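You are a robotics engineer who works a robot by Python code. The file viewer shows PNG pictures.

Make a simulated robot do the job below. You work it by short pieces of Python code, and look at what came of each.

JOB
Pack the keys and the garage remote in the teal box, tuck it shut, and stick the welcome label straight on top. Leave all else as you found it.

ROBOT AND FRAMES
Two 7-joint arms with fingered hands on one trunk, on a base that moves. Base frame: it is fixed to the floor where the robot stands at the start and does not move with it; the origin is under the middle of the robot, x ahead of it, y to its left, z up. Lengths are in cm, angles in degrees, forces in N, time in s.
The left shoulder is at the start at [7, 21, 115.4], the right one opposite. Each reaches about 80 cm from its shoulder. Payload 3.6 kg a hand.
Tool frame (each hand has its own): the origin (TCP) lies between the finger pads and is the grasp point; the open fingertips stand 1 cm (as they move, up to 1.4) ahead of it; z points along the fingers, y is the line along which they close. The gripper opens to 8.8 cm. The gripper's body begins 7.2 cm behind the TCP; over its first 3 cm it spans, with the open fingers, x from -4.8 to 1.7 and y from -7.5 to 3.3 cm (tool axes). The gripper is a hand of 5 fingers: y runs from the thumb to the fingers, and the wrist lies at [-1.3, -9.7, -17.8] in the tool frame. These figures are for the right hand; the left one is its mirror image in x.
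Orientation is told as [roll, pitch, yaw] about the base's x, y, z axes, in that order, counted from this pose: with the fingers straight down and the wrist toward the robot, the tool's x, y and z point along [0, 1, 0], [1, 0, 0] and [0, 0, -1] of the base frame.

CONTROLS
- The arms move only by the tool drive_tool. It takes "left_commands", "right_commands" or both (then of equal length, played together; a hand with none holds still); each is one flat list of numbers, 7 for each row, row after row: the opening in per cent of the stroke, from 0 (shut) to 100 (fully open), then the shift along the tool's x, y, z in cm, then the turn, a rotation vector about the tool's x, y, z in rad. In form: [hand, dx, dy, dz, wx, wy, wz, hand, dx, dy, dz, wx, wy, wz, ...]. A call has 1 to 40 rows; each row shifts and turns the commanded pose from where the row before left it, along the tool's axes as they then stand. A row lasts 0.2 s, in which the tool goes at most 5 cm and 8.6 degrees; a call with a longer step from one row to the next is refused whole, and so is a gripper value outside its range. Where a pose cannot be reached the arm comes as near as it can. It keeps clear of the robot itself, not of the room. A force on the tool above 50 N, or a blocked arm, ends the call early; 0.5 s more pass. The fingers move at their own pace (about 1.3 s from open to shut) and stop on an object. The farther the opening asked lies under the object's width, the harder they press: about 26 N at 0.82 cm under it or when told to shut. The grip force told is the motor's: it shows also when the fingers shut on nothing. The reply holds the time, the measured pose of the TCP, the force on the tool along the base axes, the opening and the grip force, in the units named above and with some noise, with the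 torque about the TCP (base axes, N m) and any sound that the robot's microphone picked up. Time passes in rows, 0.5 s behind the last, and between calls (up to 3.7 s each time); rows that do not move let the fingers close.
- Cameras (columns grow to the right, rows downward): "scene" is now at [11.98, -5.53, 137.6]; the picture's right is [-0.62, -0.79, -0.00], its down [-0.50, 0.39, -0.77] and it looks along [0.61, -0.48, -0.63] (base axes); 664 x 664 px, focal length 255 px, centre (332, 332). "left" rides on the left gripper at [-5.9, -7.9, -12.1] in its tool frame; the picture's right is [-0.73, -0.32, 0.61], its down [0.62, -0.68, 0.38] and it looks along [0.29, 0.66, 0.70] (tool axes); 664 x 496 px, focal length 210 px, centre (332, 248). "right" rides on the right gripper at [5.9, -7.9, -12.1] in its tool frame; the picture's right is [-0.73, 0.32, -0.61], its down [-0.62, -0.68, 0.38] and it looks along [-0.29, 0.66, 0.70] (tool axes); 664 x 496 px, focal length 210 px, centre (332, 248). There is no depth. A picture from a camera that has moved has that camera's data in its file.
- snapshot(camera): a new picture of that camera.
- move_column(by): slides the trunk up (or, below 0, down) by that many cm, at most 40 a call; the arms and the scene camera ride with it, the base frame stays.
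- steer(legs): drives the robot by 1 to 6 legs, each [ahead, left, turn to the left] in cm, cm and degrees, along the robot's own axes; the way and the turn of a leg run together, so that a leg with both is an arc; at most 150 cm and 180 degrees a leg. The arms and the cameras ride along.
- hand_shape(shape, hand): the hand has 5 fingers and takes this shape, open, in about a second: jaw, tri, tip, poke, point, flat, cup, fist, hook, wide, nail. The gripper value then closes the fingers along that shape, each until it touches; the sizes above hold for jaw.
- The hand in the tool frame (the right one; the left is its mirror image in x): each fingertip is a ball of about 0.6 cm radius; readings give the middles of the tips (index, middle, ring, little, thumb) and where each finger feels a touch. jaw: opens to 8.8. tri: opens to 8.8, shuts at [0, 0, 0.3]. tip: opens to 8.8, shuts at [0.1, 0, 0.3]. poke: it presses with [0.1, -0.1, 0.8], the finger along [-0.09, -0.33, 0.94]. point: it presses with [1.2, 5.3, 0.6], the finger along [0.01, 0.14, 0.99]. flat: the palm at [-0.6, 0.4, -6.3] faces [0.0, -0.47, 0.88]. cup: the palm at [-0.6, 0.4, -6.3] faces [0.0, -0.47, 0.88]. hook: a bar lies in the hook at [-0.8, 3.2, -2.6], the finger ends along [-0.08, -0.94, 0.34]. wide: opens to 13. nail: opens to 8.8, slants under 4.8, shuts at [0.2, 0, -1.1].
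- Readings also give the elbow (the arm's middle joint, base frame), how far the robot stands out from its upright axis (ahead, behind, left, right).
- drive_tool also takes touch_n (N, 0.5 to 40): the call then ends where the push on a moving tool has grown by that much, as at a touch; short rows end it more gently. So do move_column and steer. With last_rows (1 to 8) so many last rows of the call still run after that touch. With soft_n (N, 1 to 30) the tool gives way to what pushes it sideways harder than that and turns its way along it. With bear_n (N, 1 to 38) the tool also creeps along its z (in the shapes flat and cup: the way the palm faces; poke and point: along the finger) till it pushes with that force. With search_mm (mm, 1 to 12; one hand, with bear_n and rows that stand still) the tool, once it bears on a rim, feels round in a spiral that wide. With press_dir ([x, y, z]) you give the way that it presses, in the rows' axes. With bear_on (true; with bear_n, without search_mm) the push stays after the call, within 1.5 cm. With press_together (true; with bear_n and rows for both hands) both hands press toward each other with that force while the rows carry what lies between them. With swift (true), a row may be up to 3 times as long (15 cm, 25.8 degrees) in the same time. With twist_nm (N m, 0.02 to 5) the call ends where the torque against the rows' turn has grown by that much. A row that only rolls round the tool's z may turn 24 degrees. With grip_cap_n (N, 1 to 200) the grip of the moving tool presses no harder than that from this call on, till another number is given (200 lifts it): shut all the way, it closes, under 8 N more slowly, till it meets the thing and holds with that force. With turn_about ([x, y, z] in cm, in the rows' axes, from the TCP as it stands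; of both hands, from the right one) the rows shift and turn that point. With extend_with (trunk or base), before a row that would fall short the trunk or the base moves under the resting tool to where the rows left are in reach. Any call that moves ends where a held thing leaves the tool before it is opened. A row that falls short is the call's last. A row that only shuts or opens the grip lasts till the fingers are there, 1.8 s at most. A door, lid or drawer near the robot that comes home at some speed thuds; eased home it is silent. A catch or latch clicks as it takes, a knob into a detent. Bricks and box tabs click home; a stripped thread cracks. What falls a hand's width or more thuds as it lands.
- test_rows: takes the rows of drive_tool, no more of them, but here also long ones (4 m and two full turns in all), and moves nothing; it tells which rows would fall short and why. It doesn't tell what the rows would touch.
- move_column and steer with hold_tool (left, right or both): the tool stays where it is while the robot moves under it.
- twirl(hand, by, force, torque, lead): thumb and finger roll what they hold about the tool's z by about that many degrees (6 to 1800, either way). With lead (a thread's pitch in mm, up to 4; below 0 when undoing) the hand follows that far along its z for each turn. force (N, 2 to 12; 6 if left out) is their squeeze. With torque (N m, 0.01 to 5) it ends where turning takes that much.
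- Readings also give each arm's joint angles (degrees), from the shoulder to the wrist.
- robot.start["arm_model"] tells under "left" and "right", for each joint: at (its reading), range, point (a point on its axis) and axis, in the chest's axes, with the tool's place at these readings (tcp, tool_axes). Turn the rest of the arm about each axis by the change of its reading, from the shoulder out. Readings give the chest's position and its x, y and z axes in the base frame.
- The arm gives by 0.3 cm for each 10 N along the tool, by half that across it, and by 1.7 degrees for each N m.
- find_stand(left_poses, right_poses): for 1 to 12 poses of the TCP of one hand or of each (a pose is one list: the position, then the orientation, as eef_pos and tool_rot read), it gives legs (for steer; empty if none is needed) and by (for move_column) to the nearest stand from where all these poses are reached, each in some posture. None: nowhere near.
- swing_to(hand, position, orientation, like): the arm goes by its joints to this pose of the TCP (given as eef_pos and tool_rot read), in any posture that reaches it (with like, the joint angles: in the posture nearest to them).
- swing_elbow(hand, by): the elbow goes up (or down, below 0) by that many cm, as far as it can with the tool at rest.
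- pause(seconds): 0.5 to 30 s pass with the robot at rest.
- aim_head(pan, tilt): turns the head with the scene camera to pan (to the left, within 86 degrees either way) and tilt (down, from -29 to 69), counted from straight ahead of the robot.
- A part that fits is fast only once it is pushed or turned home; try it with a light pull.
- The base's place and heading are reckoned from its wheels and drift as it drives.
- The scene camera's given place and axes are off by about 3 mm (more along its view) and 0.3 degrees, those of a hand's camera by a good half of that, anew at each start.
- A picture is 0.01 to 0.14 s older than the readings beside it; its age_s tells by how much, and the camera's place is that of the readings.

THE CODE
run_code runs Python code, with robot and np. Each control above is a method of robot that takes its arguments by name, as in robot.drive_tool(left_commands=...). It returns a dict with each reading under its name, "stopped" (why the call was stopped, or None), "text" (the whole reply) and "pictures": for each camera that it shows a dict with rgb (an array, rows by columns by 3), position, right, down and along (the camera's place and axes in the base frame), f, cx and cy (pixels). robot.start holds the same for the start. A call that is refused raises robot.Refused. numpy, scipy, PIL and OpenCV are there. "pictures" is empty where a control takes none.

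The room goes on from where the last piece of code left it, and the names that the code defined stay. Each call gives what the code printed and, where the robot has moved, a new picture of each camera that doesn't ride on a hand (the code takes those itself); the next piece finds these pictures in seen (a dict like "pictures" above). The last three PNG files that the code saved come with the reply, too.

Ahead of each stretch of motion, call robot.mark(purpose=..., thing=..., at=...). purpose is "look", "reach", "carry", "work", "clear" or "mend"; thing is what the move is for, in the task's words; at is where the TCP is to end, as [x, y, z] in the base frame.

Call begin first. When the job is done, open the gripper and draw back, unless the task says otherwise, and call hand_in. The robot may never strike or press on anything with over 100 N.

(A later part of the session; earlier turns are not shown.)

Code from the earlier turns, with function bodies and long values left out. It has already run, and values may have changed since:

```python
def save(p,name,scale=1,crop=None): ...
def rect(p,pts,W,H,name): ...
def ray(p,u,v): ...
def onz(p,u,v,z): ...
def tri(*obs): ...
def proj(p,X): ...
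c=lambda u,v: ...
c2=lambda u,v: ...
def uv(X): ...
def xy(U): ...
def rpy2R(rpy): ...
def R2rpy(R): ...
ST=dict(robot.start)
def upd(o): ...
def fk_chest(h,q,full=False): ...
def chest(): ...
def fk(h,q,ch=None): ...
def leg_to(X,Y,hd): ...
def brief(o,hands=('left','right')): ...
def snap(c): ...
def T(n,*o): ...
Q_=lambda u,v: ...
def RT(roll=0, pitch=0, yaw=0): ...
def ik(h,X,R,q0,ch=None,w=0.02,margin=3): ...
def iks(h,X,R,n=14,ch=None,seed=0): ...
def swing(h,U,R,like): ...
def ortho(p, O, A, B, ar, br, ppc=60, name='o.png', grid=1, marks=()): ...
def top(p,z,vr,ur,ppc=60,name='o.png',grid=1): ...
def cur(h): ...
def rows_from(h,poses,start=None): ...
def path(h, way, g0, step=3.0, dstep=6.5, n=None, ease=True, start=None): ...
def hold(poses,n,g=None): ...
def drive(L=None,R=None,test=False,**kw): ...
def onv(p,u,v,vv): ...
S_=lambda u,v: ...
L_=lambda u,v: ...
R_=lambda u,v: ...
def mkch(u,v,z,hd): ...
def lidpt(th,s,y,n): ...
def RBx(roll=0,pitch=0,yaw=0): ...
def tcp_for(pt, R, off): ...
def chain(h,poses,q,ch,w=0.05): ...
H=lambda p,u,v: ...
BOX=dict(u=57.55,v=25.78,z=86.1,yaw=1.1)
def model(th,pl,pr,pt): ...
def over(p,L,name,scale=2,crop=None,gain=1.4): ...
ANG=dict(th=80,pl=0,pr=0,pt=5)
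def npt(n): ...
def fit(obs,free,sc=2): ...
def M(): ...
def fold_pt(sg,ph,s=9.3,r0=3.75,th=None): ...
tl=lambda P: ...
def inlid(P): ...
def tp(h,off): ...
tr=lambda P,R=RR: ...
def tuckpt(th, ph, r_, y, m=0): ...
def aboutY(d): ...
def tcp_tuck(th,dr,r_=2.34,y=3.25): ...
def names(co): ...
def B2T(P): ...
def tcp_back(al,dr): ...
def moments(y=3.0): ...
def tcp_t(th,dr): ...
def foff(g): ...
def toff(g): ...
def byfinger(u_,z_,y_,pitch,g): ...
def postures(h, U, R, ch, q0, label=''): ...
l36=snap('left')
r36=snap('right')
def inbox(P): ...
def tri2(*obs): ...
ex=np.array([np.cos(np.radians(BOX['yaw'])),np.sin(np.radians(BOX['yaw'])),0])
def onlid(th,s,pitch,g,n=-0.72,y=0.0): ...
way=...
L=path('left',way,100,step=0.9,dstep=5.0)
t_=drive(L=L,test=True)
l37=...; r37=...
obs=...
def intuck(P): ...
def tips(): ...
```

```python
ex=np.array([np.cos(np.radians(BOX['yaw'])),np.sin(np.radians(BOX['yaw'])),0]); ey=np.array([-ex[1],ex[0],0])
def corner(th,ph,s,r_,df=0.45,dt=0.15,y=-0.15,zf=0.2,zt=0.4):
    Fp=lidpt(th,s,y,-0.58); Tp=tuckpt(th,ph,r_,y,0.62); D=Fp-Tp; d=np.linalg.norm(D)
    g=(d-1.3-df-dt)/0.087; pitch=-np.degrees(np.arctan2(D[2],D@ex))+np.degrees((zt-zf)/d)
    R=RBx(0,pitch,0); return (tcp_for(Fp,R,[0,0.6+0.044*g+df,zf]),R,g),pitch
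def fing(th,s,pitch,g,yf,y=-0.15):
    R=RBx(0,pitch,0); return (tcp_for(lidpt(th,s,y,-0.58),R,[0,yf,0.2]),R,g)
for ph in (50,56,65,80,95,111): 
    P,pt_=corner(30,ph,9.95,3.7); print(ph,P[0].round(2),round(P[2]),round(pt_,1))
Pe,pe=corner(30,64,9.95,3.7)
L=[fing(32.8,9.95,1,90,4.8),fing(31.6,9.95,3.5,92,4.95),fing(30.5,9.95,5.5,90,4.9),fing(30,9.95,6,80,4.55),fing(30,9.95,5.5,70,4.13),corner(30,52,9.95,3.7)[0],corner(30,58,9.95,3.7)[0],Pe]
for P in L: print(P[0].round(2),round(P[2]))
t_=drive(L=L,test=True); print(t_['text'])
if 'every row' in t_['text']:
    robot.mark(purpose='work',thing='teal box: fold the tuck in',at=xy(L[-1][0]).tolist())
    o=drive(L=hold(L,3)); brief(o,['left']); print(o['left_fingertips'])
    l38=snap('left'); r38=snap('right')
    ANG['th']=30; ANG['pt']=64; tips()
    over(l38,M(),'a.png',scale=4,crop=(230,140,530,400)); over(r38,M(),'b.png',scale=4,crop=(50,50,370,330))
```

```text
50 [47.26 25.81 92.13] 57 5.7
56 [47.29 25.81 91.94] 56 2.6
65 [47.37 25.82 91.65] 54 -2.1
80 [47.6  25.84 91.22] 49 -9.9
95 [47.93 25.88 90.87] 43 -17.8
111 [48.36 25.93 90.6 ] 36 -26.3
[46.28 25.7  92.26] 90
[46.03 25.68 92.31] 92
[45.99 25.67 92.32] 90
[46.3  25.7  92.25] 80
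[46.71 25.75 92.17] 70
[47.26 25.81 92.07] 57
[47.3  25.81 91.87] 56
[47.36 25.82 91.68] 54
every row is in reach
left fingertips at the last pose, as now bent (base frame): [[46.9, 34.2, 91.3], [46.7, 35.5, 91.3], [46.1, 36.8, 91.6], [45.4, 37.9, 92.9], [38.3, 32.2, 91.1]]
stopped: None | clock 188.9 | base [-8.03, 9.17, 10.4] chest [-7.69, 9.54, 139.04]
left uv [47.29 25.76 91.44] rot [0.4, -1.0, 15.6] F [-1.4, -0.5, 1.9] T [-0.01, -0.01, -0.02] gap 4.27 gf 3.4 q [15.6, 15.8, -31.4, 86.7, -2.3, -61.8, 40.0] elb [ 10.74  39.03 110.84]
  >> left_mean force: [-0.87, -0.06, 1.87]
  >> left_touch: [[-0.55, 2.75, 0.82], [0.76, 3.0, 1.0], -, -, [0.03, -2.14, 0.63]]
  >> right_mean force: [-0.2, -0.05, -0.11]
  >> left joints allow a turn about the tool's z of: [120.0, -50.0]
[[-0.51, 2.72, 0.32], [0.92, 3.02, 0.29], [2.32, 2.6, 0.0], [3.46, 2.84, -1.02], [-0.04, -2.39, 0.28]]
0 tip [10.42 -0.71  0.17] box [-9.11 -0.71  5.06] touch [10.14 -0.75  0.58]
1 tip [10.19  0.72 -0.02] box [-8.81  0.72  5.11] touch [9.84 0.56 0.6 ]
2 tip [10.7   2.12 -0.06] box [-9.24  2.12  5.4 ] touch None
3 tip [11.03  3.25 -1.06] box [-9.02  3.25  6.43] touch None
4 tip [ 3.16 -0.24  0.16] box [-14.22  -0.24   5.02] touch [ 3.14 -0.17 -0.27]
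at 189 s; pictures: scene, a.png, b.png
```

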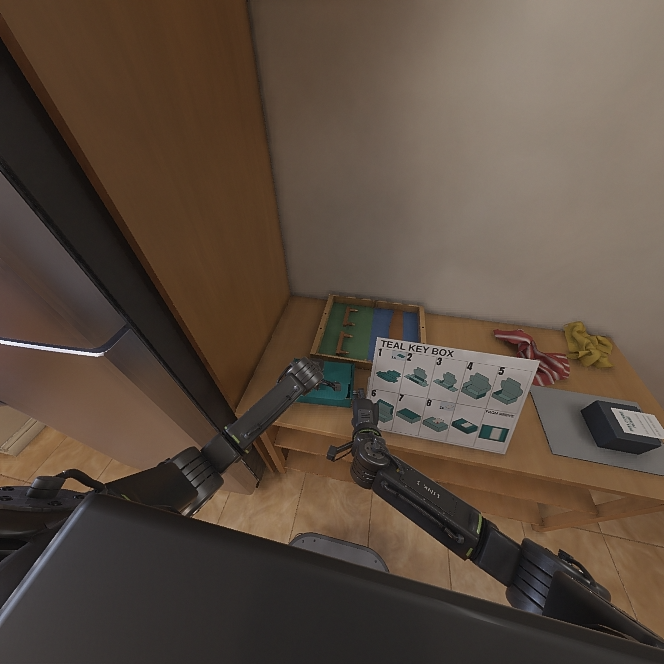

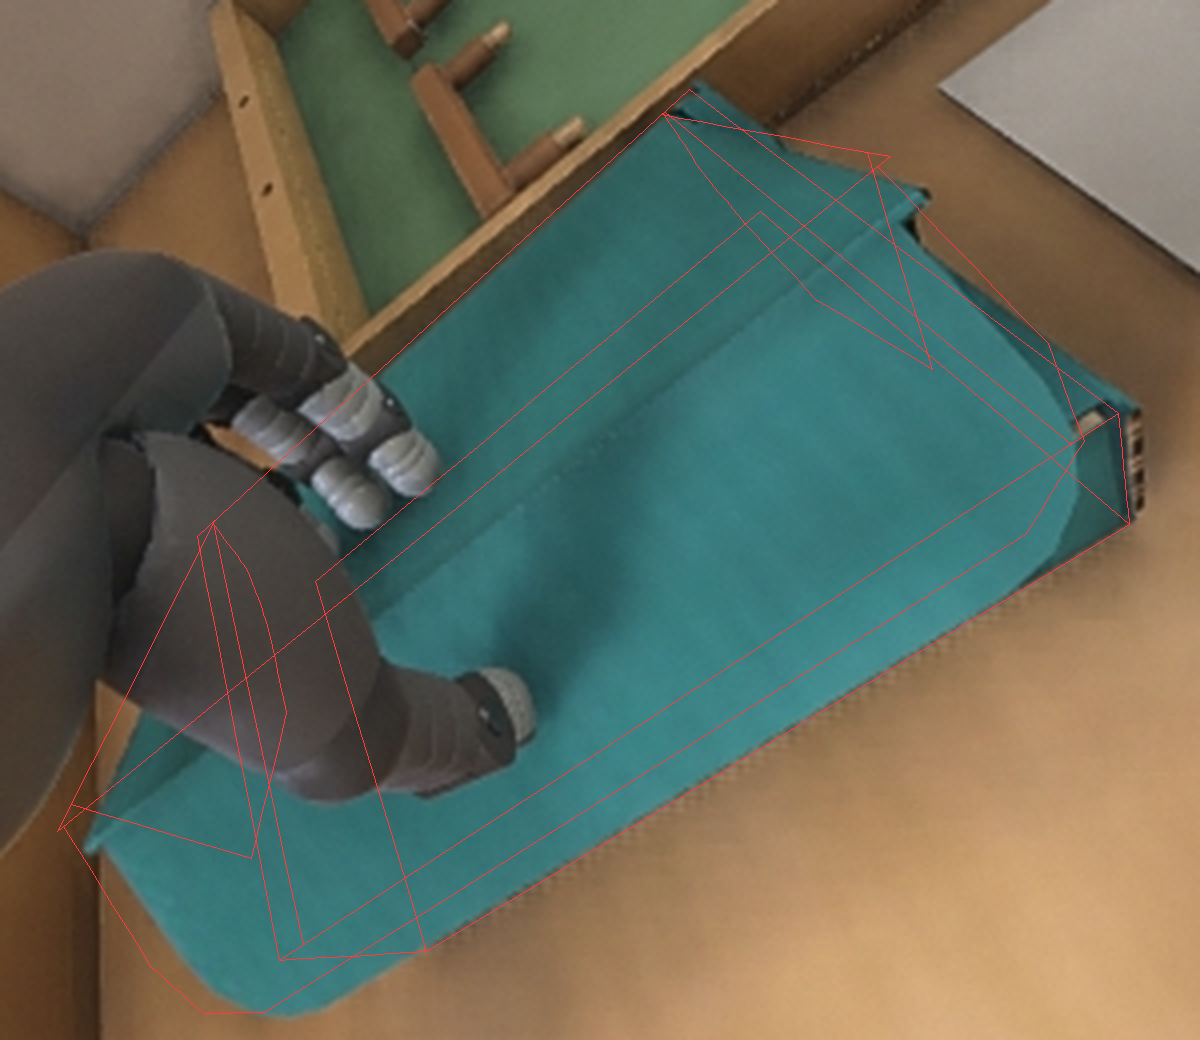

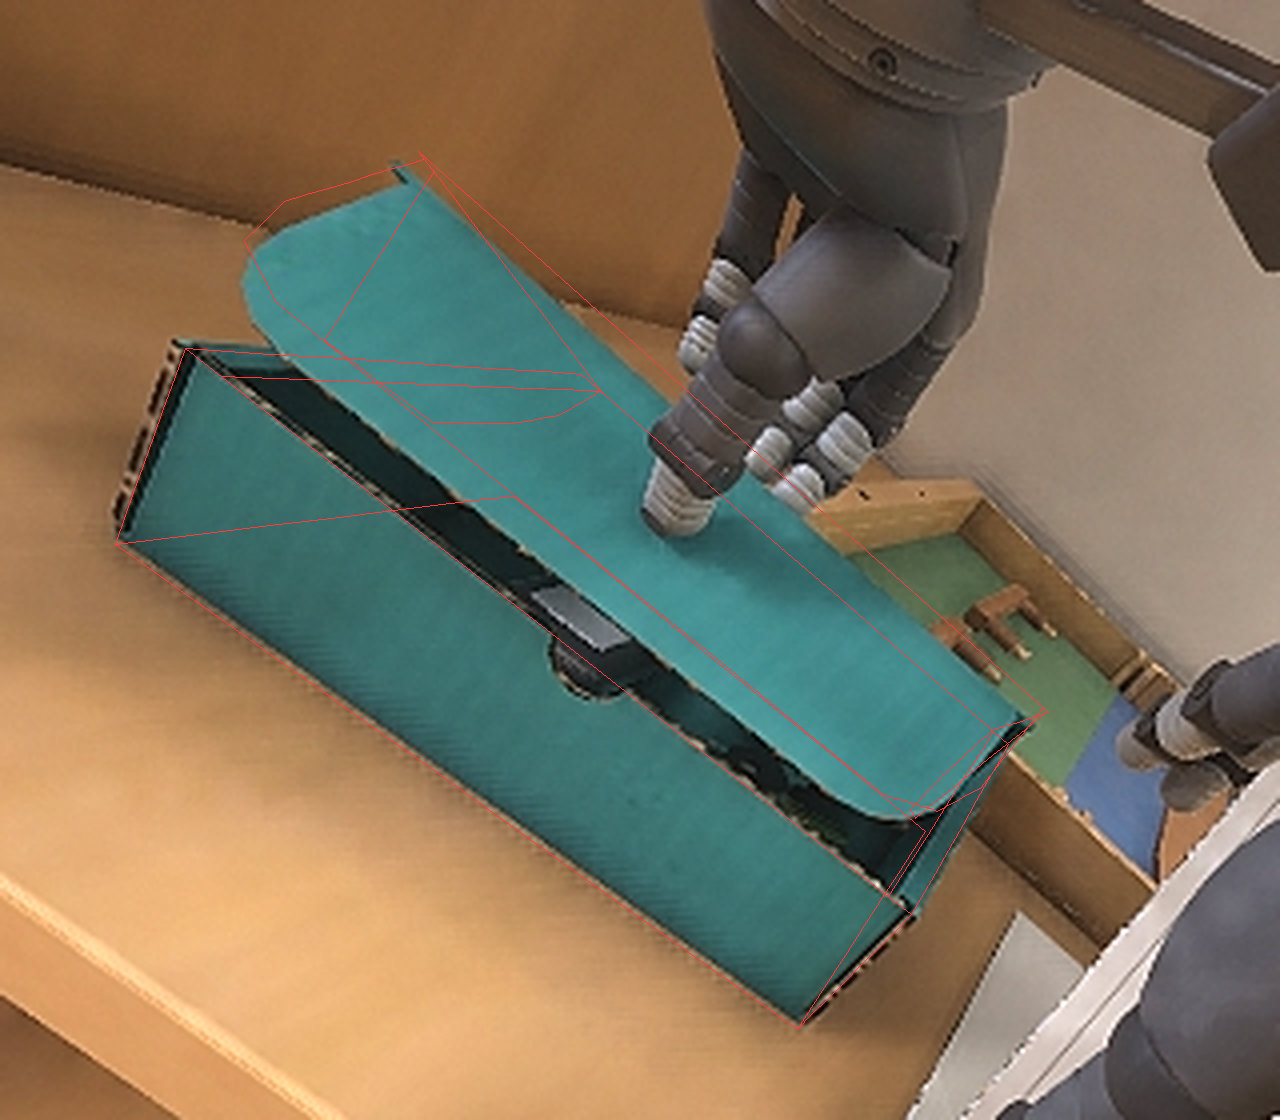

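```python
obs=[(r38,'tcL',295.5,180.5),(r38,'tcR',616,462),(r38,'teL',222.5,240),(r38,'teR',545,510),(r38,'FLt',186.5,271),(r38,'FRt',557.5,556),(r38,'FRb',503,613),
(l38,'tcR',925.5,376.5),(l38,'tcL',503,706),(l38,'teL',582.5,784),(l38,'teR',997,535),(l38,'FRt',1030,484),(l38,'BRt',808.5,321.5)]
fit(obs,['u','v','yaw','th','pt']); tips(); moments(0)
print(ST['text'])
```

```text
{'u': 58.94, 'v': 27.11, 'z': 86.1, 'yaw': 5.53, 'tilt': 0, 'th': 27.42, 'pl': 90.33, 'pr': 98.64, 'pt': 65.46} res px [0.6 1.9 1.7 2.6 2.5 1.5 2.5 0.6 2.3 1.  2.3 3.1 1.7]
0 tip [10.31 -0.71 -0.35] box [-8.99 -0.71  5.06] touch [10.05 -0.74  0.07]
1 tip [10.08  0.72 -0.53] box [-8.71  0.72  5.11] touch [9.76 0.57 0.11]
2 tip [10.61  2.12 -0.58] box [-9.15  2.12  5.4 ] touch None
3 tip [10.89  3.25 -1.6 ] box [-8.93  3.25  6.43] touch None
4 tip [ 2.49 -0.29  0.55] box [-14.11  -0.29   5.02] touch [ 2.5  -0.21  0.12]
F [-0.87  0.08  1.87] Mcrease [-1.49 -0.34 -2.18] Mhinge [-4.14 16.32 -4.16]
clock: 188.9
left_eef_pos: [42.39, 33.21, 91.44]
left_tool_rot: [0.4, -1.0, 15.6]
left_ft_force: [-1.4, -0.5, 1.9]
left_mean force: [-0.87, -0.06, 1.87]
left_wrist_torque: [-0.01, -0.01, -0.02]
left_finger_gap: 4.27
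left_finger_force: 3.4
left_shape: jaw
left_fingertips: [[-0.51, 2.72, 0.32], [0.92, 3.02, 0.29], [2.32, 2.6, 0.0], [3.46, 2.84, -1.02], [-0.04, -2.39, 0.28]]
left_touch: [[-0.55, 2.75, 0.82], [0.76, 3.0, 1.0], -, -, [0.03, -2.14, 0.63]]
left_joint angles: [15.6, 15.8, -31.4, 86.7, -2.3, -61.8, 40.0]
left_elbow: [4.15, 40.27, 110.84]
right_eef_pos: [36.29, 18.86, 93.62]
right_tool_rot: [0.4, -25.6, 18.9]
right_ft_force: [0.3, -0.7, 0.0]
right_mean force: [-0.2, -0.05, -0.11]
right_wrist_torque: [-0.02, 0.02, 0.03]
right_finger_gap: 8.66
right_finger_force: 0.1
right_shape: tri
right_fingertips: [[0.7, 5.05, 0.18], [-0.64, 5.08, 0.36], [-2.07, -0.63, -4.59], [-3.04, -0.73, -5.13], [0.02, -4.99, 0.09]]
right_joint angles: [15.7, 18.8, -67.9, 96.5, -38.9, -58.2, 78.1]
right_elbow: [13.09, -15.72, 110.65]
left joints allow a turn about the tool's z of: [120.0, -50.0]
trunk travel left (down, up): [-92.6, 1.4]
robot x, y, heading: [-8.03, 9.17, 10.4]
stands out: [59.4, 26.7, 35.2, 35.2]
chest position: [-7.69, 9.54, 139.04]
chest axes: [[0.9843, 0.1765, -0.0015], [-0.1765, 0.9843, -0.0001], [0.0015, 0.0004, 1.0]]
head pan, tilt: [11.9, 47.0]
at 189 s; pictures: none, as the robot has not moved
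```

```python
ex=np.array([np.cos(np.radians(BOX['yaw'])),np.sin(np.radians(BOX['yaw'])),0]); ey=np.array([-ex[1],ex[0],0])
def corner(th,ph,s,r_,df,dt,y=-0.22,zf=0.3,zt=0.3):
    Fp=lidpt(th,s,y,-0.47); Tp=tuckpt(th,ph,r_,y,0.55); D=Fp-Tp; d=np.linalg.norm(D)
    g=(d-1.3-df-dt)/0.087; pitch=-np.degrees(np.arctan2(D[2],D@ex))+np.degrees((zt-zf)/d)
    R=RBx(0,pitch,0); return (tcp_for(Fp,R,[0,0.6+0.044*g+df,zf]),R,g),pitch
P,pt_=corner(27.42,65.46,10.2,2.49,-0.1,-0.63); print(P[0],P[2],pt_,cur('left')[0])
N=11; w=np.ones(N); w[0]=w[-1]=0.5; tt=np.cumsum(w)/w.sum(); L=[]
for t in tt:
    b=min(1,t/0.5); P,pt_=corner(27.42,65.46+(110-65.46)*t,10.2+0.1*t,2.49,-0.1+0.2*b,-0.63+0.68*b); L.append(P); print(P[0].round(2),round(P[2],1),round(pt_,1))
t_=drive(L=L,test=True); print(t_['text'])
if 'every row' in t_['text']:
    robot.mark(purpose='work',thing='teal box: fold the tuck in',at=xy(L[-1][0]).tolist())
    o=drive(L=hold(L,2)); brief(o,['left']); print(o['left_fingertips'])
    l39=snap('left'); r39=snap('right')
    ANG['pt']=110; tips()
    over(l39,M(),'a.png',scale=3.5,crop=(230,130,600,450)); over(r39,M(),'b.png',scale=4,crop=(50,50,370,330))
```

```text
[47.29 25.77 91.46] 54.01085226061362 -0.9875919306252192 [47.29 25.76 91.44]
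[47.33 25.77 91.42] 52.5 -2.0
[47.42 25.78 91.33] 49.3 -4.0
[47.51 25.79 91.25] 46.1 -6.0
[47.6  25.8  91.18] 42.7 -8.0
[47.71 25.81 91.11] 39.3 -10.0
[47.79 25.81 91.05] 36.9 -12.0
[47.85 25.82 90.99] 35.3 -14.0
[47.92 25.83 90.93] 33.7 -16.0
[47.99 25.83 90.89] 32.1 -18.0
[48.07 25.84 90.85] 30.3 -20.0
[48.11 25.84 90.83] 29.4 -20.9
every row is in reach
left fingertips at the last pose, as now bent (base frame): [[45.9, 33.8, 91.6], [45.7, 35.2, 91.7], [44.9, 36.4, 91.8], [44.4, 37.5, 92.8], [41.1, 33.0, 89.8]]
stopped: stopped in row 13 (left hand): the held thing left the tool; the commanded pose is now the measured one | clock 192.5 | base [-8.03, 9.17, 10.4] chest [-7.68, 9.55, 139.04]
left uv [48.07 26.01 90.86] rot [0.2, -21.1, 14.9] F [-0.9, -0.1, 1.4] T [-0.02, 0.03, -0.01] gap 2.66 gf 0.0 q [6.7, 14.3, -29.7, 85.9, -28.9, -40.3, 55.3] elb [  6.54  38.13 109.36]
  >> left_mean force: [-0.59, -0.06, 1.48]
  >> left_touch: [-, -, -, -, [-0.04, -2.06, 0.91]]
  >> right_mean force: [-0.27, -0.1, -0.12]
  >> left joints allow a turn about the tool's z of: [90.0, -40.0]
  >> stopped in row 13 (left hand): the held thing left the tool; the commanded pose is now the measured one
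[[-0.43, 1.83, 0.33], [0.81, 1.91, 0.28], [2.3, 2.01, 0.06], [3.44, 2.11, -0.99], [-0.07, -2.02, 0.3]]
0 tip [10.42 -0.48 -0.35] box [-9.09 -0.48  5.11] touch None
1 tip [10.41  0.76 -0.45] box [-9.03  0.76  5.19] touch None
2 tip [10.51  2.25 -0.67] box [-9.02  2.25  5.44] touch None
3 tip [11.23  3.38 -1.45] box [-9.3   3.38  6.45] touch None
4 tip [ 2.47 -0.11  0.58] box [-12.69  -0.11   3.75] touch [ 3.02 -0.08  0.32]
at 192 s; pictures: scene, a.png, b.png
```

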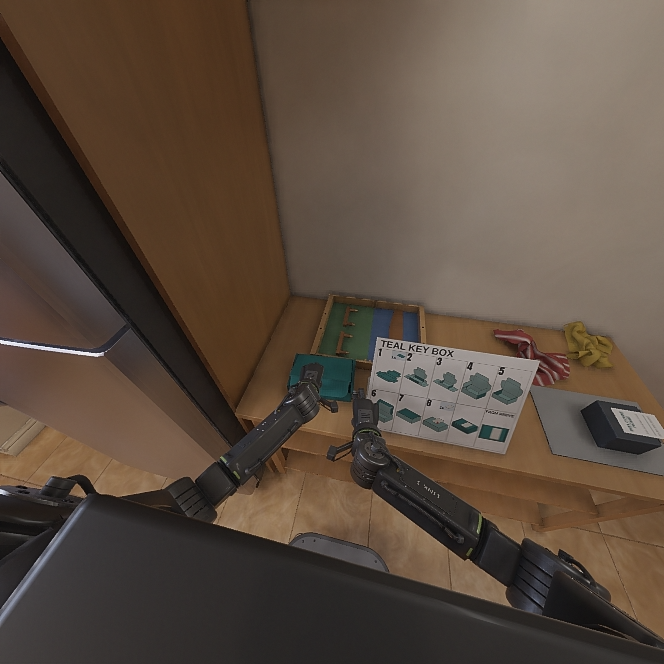

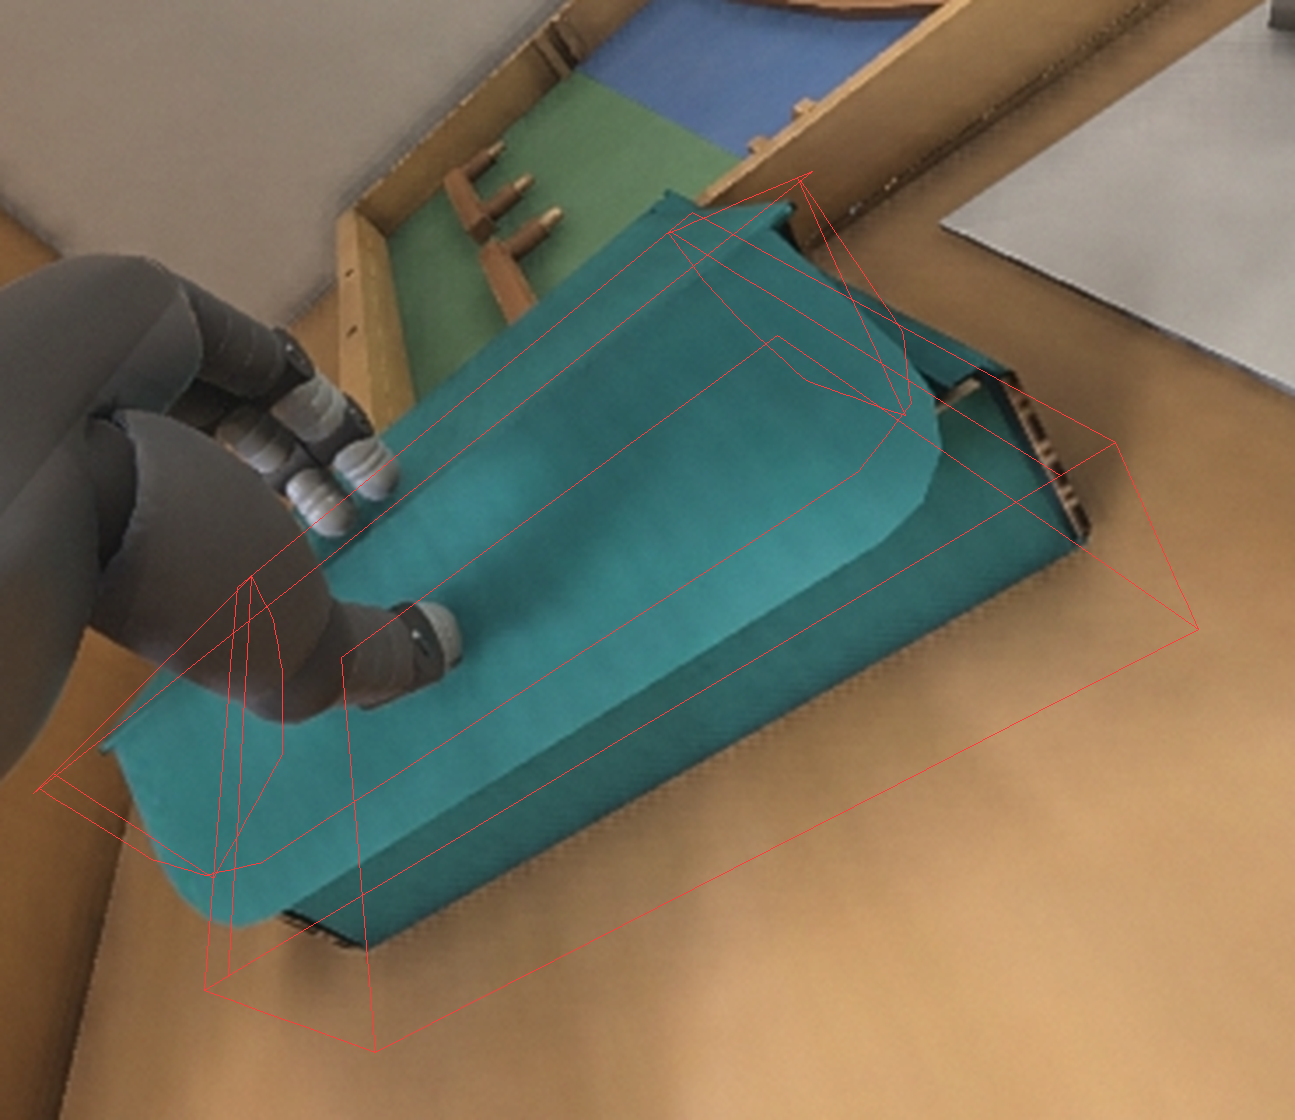

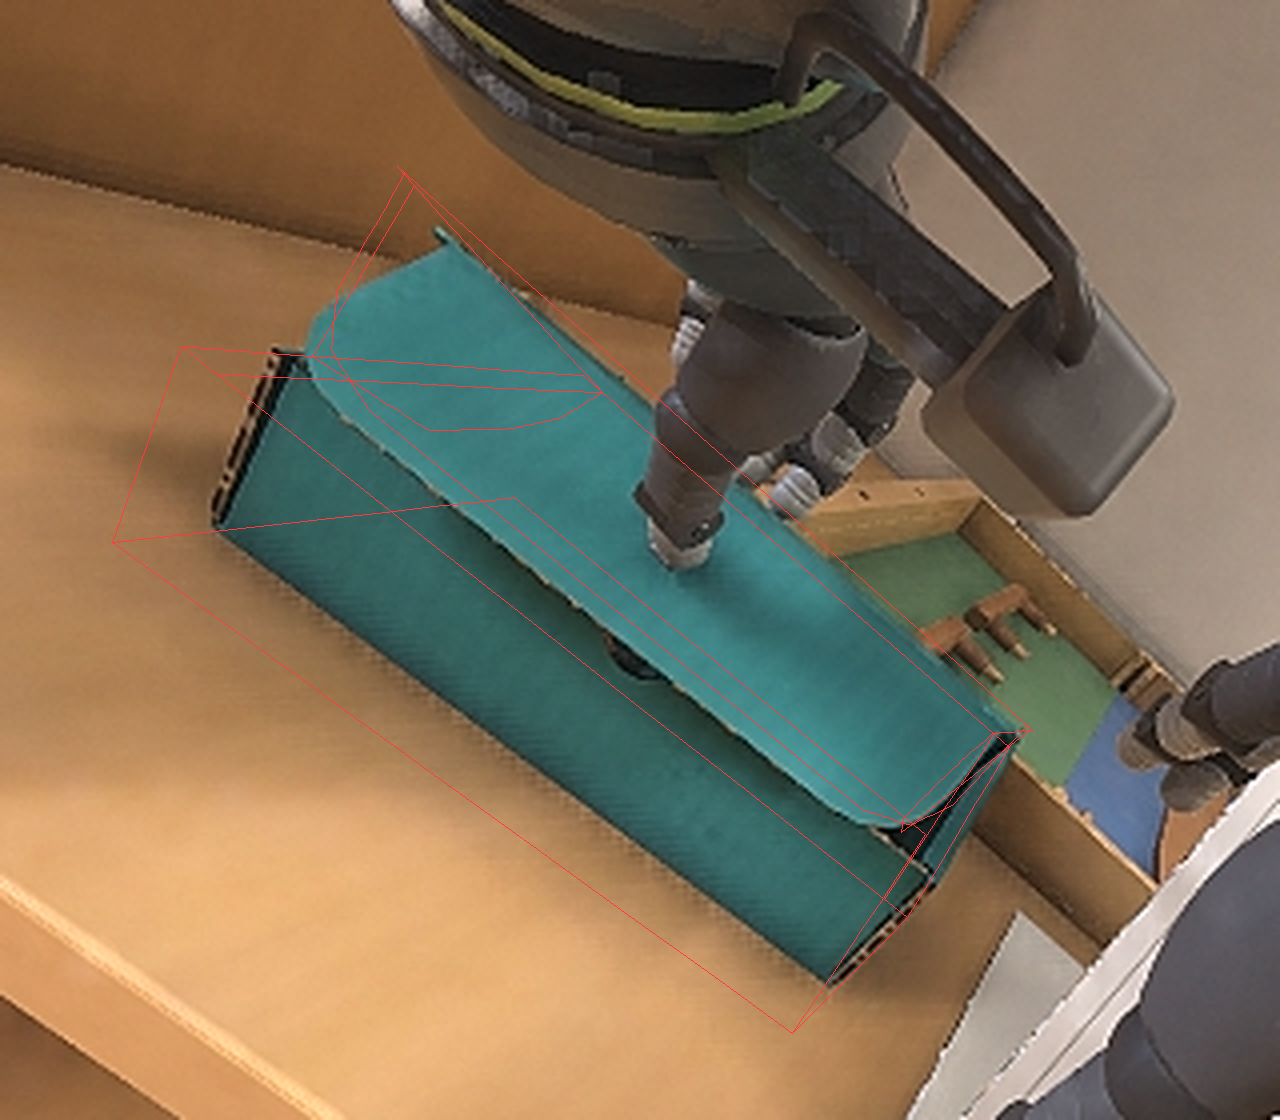

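```python
BOX['u']=61.5; ANG['pt']=65; ANG['th']=22
obs=[(r39,'tcL',317,216),(r39,'tcR',610,467.5),(r39,'teL',254,282.5),(r39,'teR',537.5,512.5),(r39,'FLt',237.5,274),(r39,'FLb',206,363),(r39,'FRt',567.5,540),(r39,'FRb',514.5,594),
(l39,'tcR',914.9,377.1),(l39,'tcL',517.1,688.6),(l39,'teL',577.1,782.9),(l39,'teR',994.3,528.6),(l39,'FRt',1040.6,472.6),(l39,'FRb',1082.9,567.4),(l39,'FLb',668.6,801.7),(l39,'BRt',841.7,368.6)]
fit(obs,['u','v','yaw','th','pt']); tips(); moments(0)
print([ (n,npt(n).round(1)) for n in ('BLb','BRb')])
save(l37,'a.png',4,crop=(230,0,560,260)); save(l39,'b.png',4,crop=(280,0,600,260)); s39=snap('scene'); save(s39,'c.png',8,crop=(280,280,440,410))
```

```text
{'u': 61.21, 'v': 27.17, 'z': 86.1, 'yaw': 4.79, 'tilt': 0, 'th': 21.06, 'pl': 90.33, 'pr': 98.64, 'pt': 65.06} res px [0.6 2.3 1.4 2.5 2.4 0.6 1.  1.4 0.5 0.9 2.3 3.5 4.3 4.  1.2 0.6]
0 tip [12.43 -0.46 -0.69] box [-11.35  -0.46   5.11] touch None
1 tip [12.42  0.78 -0.78] box [-11.31   0.78   5.19] touch None
2 tip [12.51  2.27 -1.01] box [-11.31   2.27   5.44] touch None
3 tip [13.16  3.4  -1.85] box [-11.61   3.4    6.45] touch None
4 tip [ 2.55 -0.14  1.03] box [-14.96  -0.14   3.75] touch [ 2.82 -0.11  0.48]
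F [-0.59  0.04  1.48] Mcrease [-1.65  4.43 -1.1 ] Mhinge [-3.37 19.91 -2.19]
[('BLb', array([60.3, 37.9, 80. ])), ('BRb', array([62.1, 16.4, 80. ]))]
at 192 s; pictures: a.png, b.png, c.png
```

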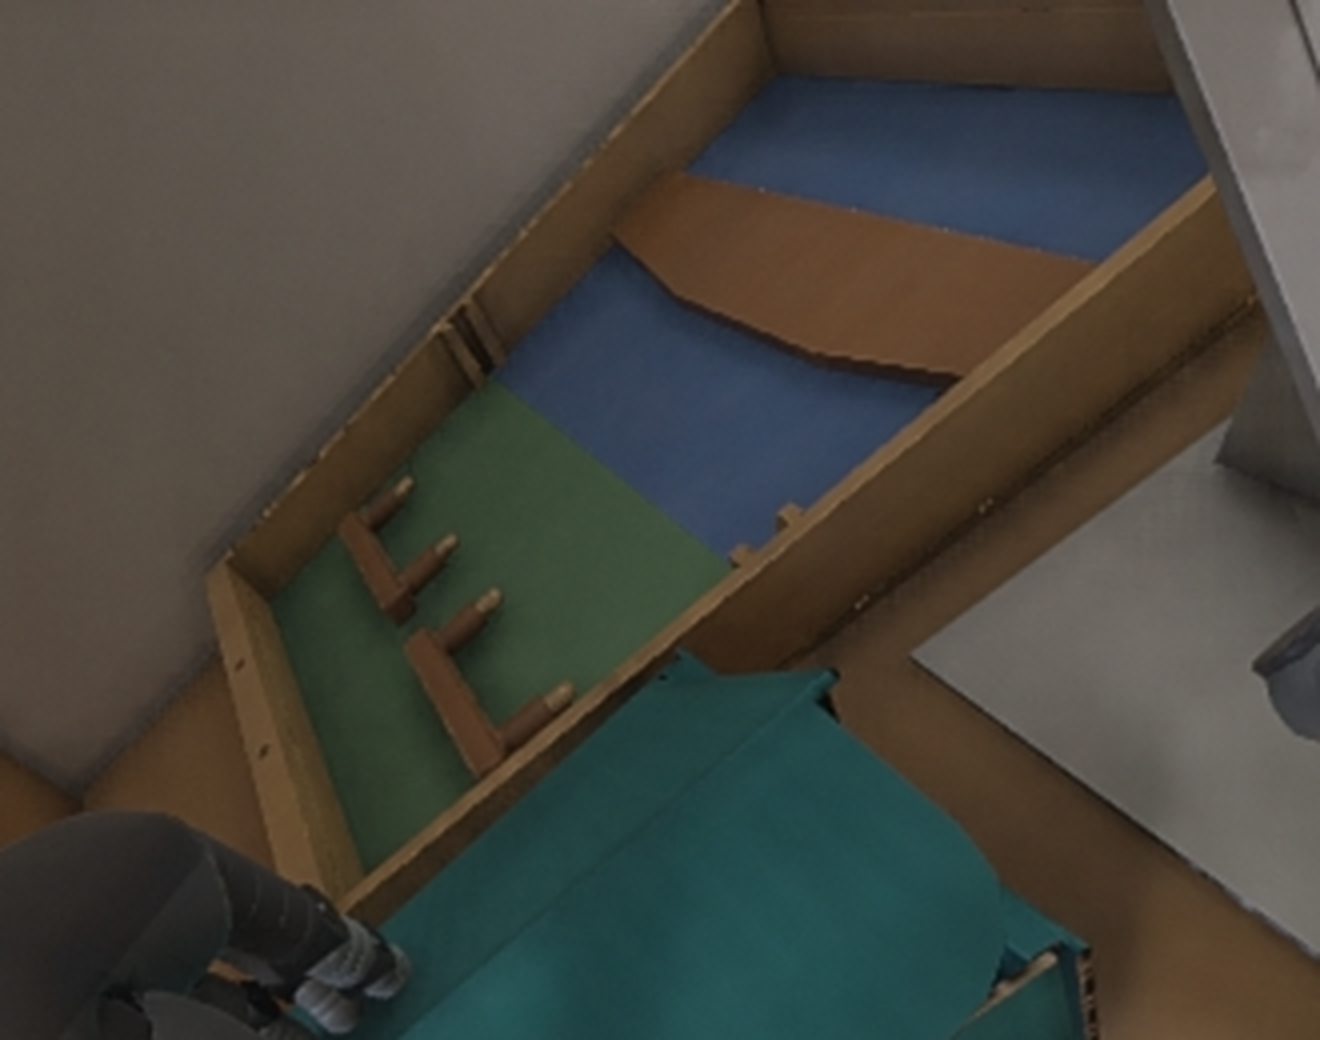

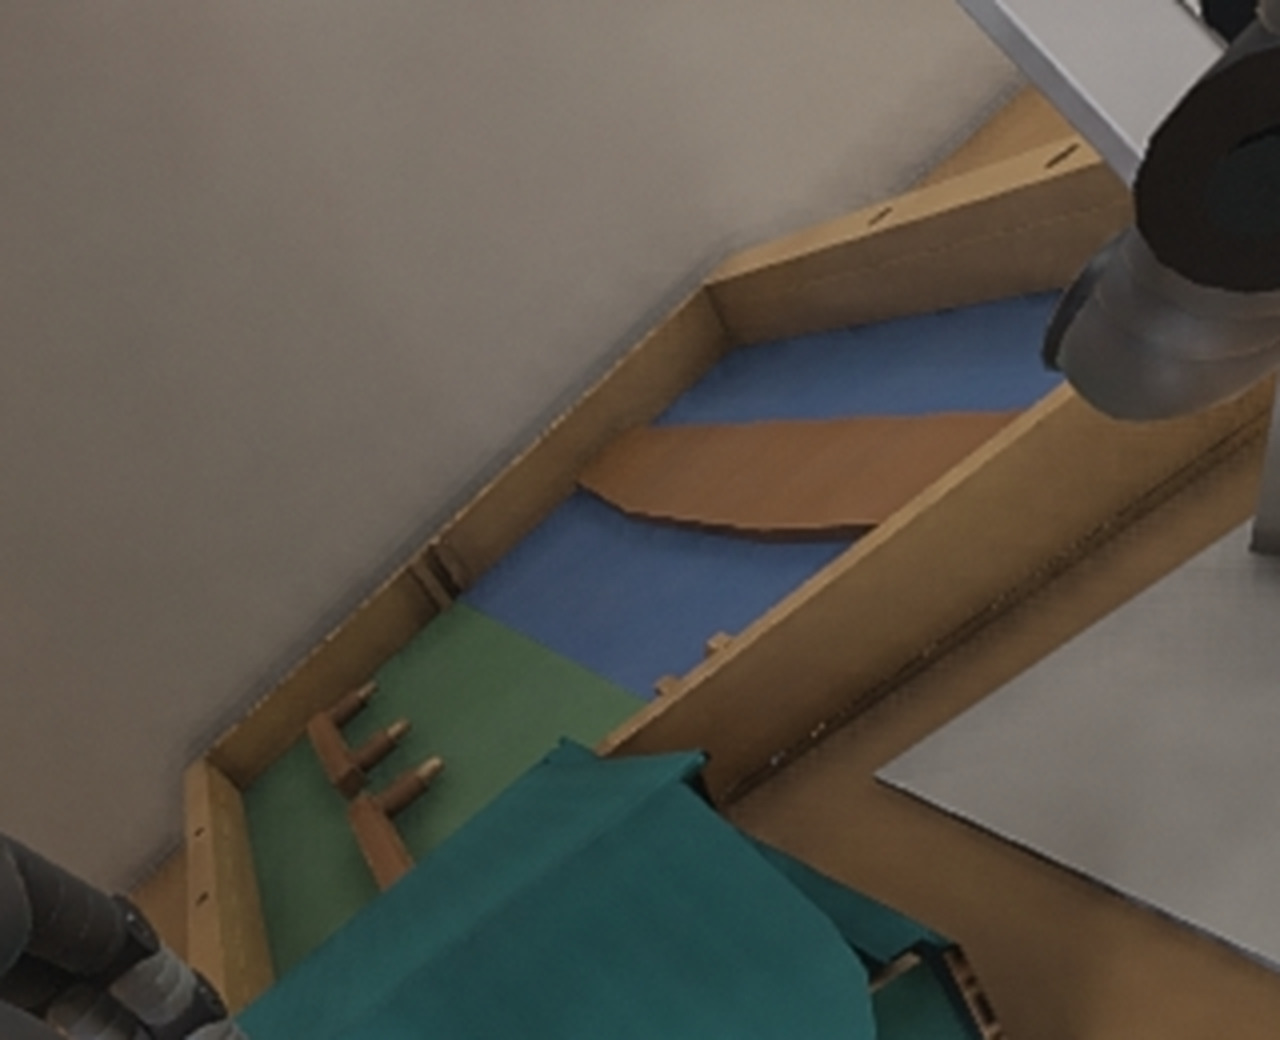

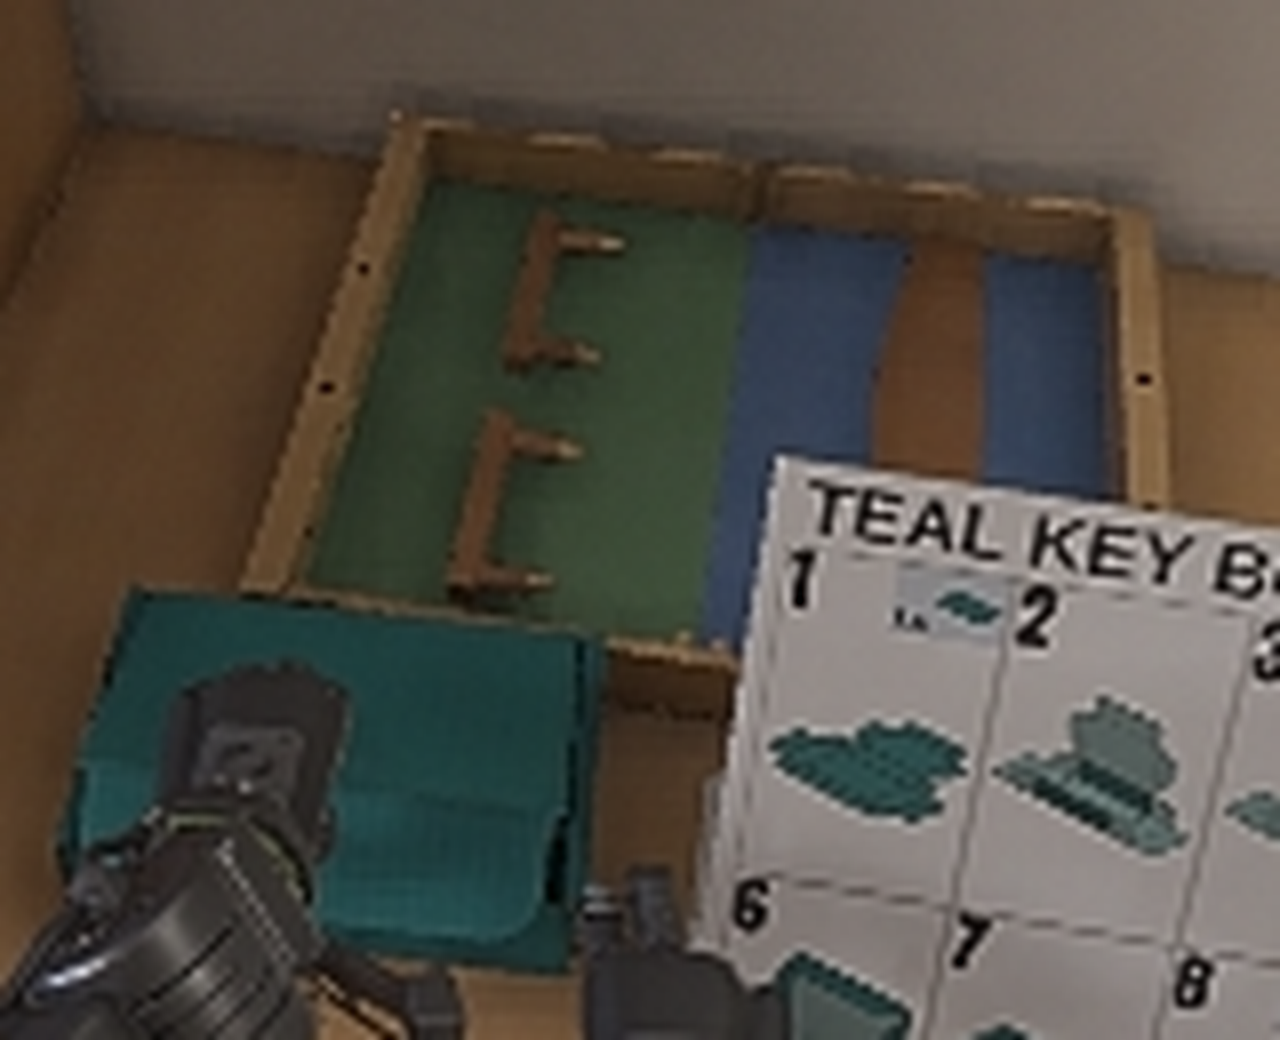

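```python
for n,a,b in [('back-left top',(281.75,143.75),(329.1,294.5)),('hole1',(289.75,166),(325.4,313.6)),('hole2',(296,187.5),(320.75,328.25)),('nub',(427.5,126.25),(365.6,359.4))]:
    print(n,*tri2((l37,*a),(s39,*b)))
for p,a in [(l37,(251.25,200)),(l37,(283.75,163.75)),(s39,(292.5,296.25)),(s39,(326.25,300.6)),(s39,(428,314))]: print('wall line',uv(onz(p,*a,80.05)))
for p,a in [(l37,(445.5,150.75)),(l37,(542.5,75.75)),(l39,(465,199)),(l39,(598,107)),(s39,(364,369.5))]: print('tray foot',uv(onz(p,*a,80.05)))
for z in (83.5,84,84.5,85):
    print(z,uv(onz(s39,309.75,354.4,z)),uv(onz(l37,405,156.25,z)),uv(onz(l37,533.75,48.75,z)))
```

```text
back-left top [98.71 34.29 84.32] 0.16319835589167586
hole1 [85.6  33.21 84.2 ] 0.127782049495476
hole2 [76.76 33.05 84.02] 0.1326124833481059
nub [62.44 12.31 86.53] 0.6813309316965298
wall line [97.53 53.31 80.05]
wall line [99.19 38.1  80.05]
wall line [98.59 52.97 80.05]
wall line [99.   35.98 80.05]
wall line [ 99.95 -11.72  80.05]
tray foot [63.3  10.4  80.05]
tray foot [63.57 -1.82 80.05]
tray foot [63.02 13.07 80.05]
tray foot [63.1  -1.43 80.05]
tray foot [63.18 12.78 80.05]
83.5 [63.1  33.75 83.5 ] [63.64 15.1  83.5 ] [64.24 -1.23 83.5 ]
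84 [62.73 33.61 84.  ] [63.04 15.21 84.  ] [63.63 -0.73 84.  ]
84.5 [62.37 33.47 84.5 ] [62.44 15.31 84.5 ] [63.02 -0.23 84.5 ]
85 [62.   33.33 85.  ] [61.85 15.41 85.  ] [62.4   0.27 85.  ]
at 192 s; pictures: none, as the robot has not moved
```

```python
thumb_t=np.array([-0.07,-2.0,0.3]); T0=tp('left',thumb_t); print(T0)
def th_pose(P,pitch,yaw,g,off=thumb_t):
    R=RT(0,pitch,yaw); return (tcp_for(np.array(P,float),R,off),R,g)
way=[th_pose((47.4,26.2,90.7),-22,4.2,29.4),th_pose((48.5,26.5,91.1),-23,2.5,29.4),th_pose((49.3,26.6,90.55),-25,1.5,29.4),th_pose((50.1,26.6,90.25),-26,1.2,29.4)]
L=path('left',way,29.4,step=0.4)
print(len(L),[ (P[0]+uv(P[1]@thumb_t)).round(2).tolist() for P in L[::2]])
t_=drive(L=L,test=True); print(t_['text'])
if 'every row' in t_['text']:
    robot.mark(purpose='work',thing='teal box: fold the tuck in',at=xy(L[-1][0]).tolist())
    o=drive(L=hold(L,3),touch_n=12); brief(o,['left']); print(o['left_fingertips'])
    l40=snap('left'); r40=snap('right')
    BOX.update(u=62.75,yaw=1.0,v=26.9); ANG.update(th=28,pt=105); tips()
    over(l40,M(),'a.png',scale=3.5,crop=(230,130,600,450)); over(r40,M(),'b.png',scale=4,crop=(50,50,370,330))
```

```text
[46.33 25.78 89.86]
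13 [[46.43, 25.83, 89.97], [46.93, 26.04, 90.41], [47.56, 26.25, 90.78], [48.27, 26.45, 91.08], [48.95, 26.57, 90.82], [49.65, 26.6, 90.4], [50.1, 26.6, 90.25]]
every row is in reach
left fingertips at the last pose, as now bent (base frame): [[48.6, 34.7, 92.0], [48.4, 36.1, 92.0], [48.1, 37.5, 92.3], [47.5, 38.6, 93.3], [45.1, 34.6, 90.3]]
stopped: None | clock 196.1 | base [-8.03, 9.17, 10.4] chest [-7.78, 9.56, 138.98]
left uv [51.57 26.82 91.56] rot [0.1, -25.8, 10.6] F [-4.0, -0.4, 2.1] T [0.01, 0.09, -0.01] gap 2.64 gf 0.1 q [11.1, 14.8, -29.1, 79.1, -29.1, -30.8, 55.2] elb [  8.65  38.66 109.99]
  >> left_mean force: [-4.14, -0.17, 2.82]
  >> left_touch: [-, -, -, -, [-0.07, -1.61, 0.59]]
  >> right_mean force: [-0.07, 0.3, -0.32]
  >> left joints allow a turn about the tool's z of: [330.0, -40.0]
[[-0.43, 1.83, 0.33], [0.81, 1.91, 0.28], [2.3, 2.01, 0.06], [3.44, 2.11, -0.99], [0.07, -1.82, 0.28]]
0 tip [11.08 -0.32 -0.86] box [-9.38 -0.32  5.96] touch None
1 tip [11.08  0.92 -0.95] box [-9.34  0.92  6.04] touch None
2 tip [11.2   2.41 -1.16] box [-9.35  2.41  6.28] touch None
3 tip [11.99  3.55 -1.86] box [-9.72  3.55  7.28] touch None
4 tip [1.99 0.18 0.51] box [-12.69   0.18   4.42] touch [2.11 0.04 0.16]
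at 196 s; pictures: scene, a.png, b.png
```

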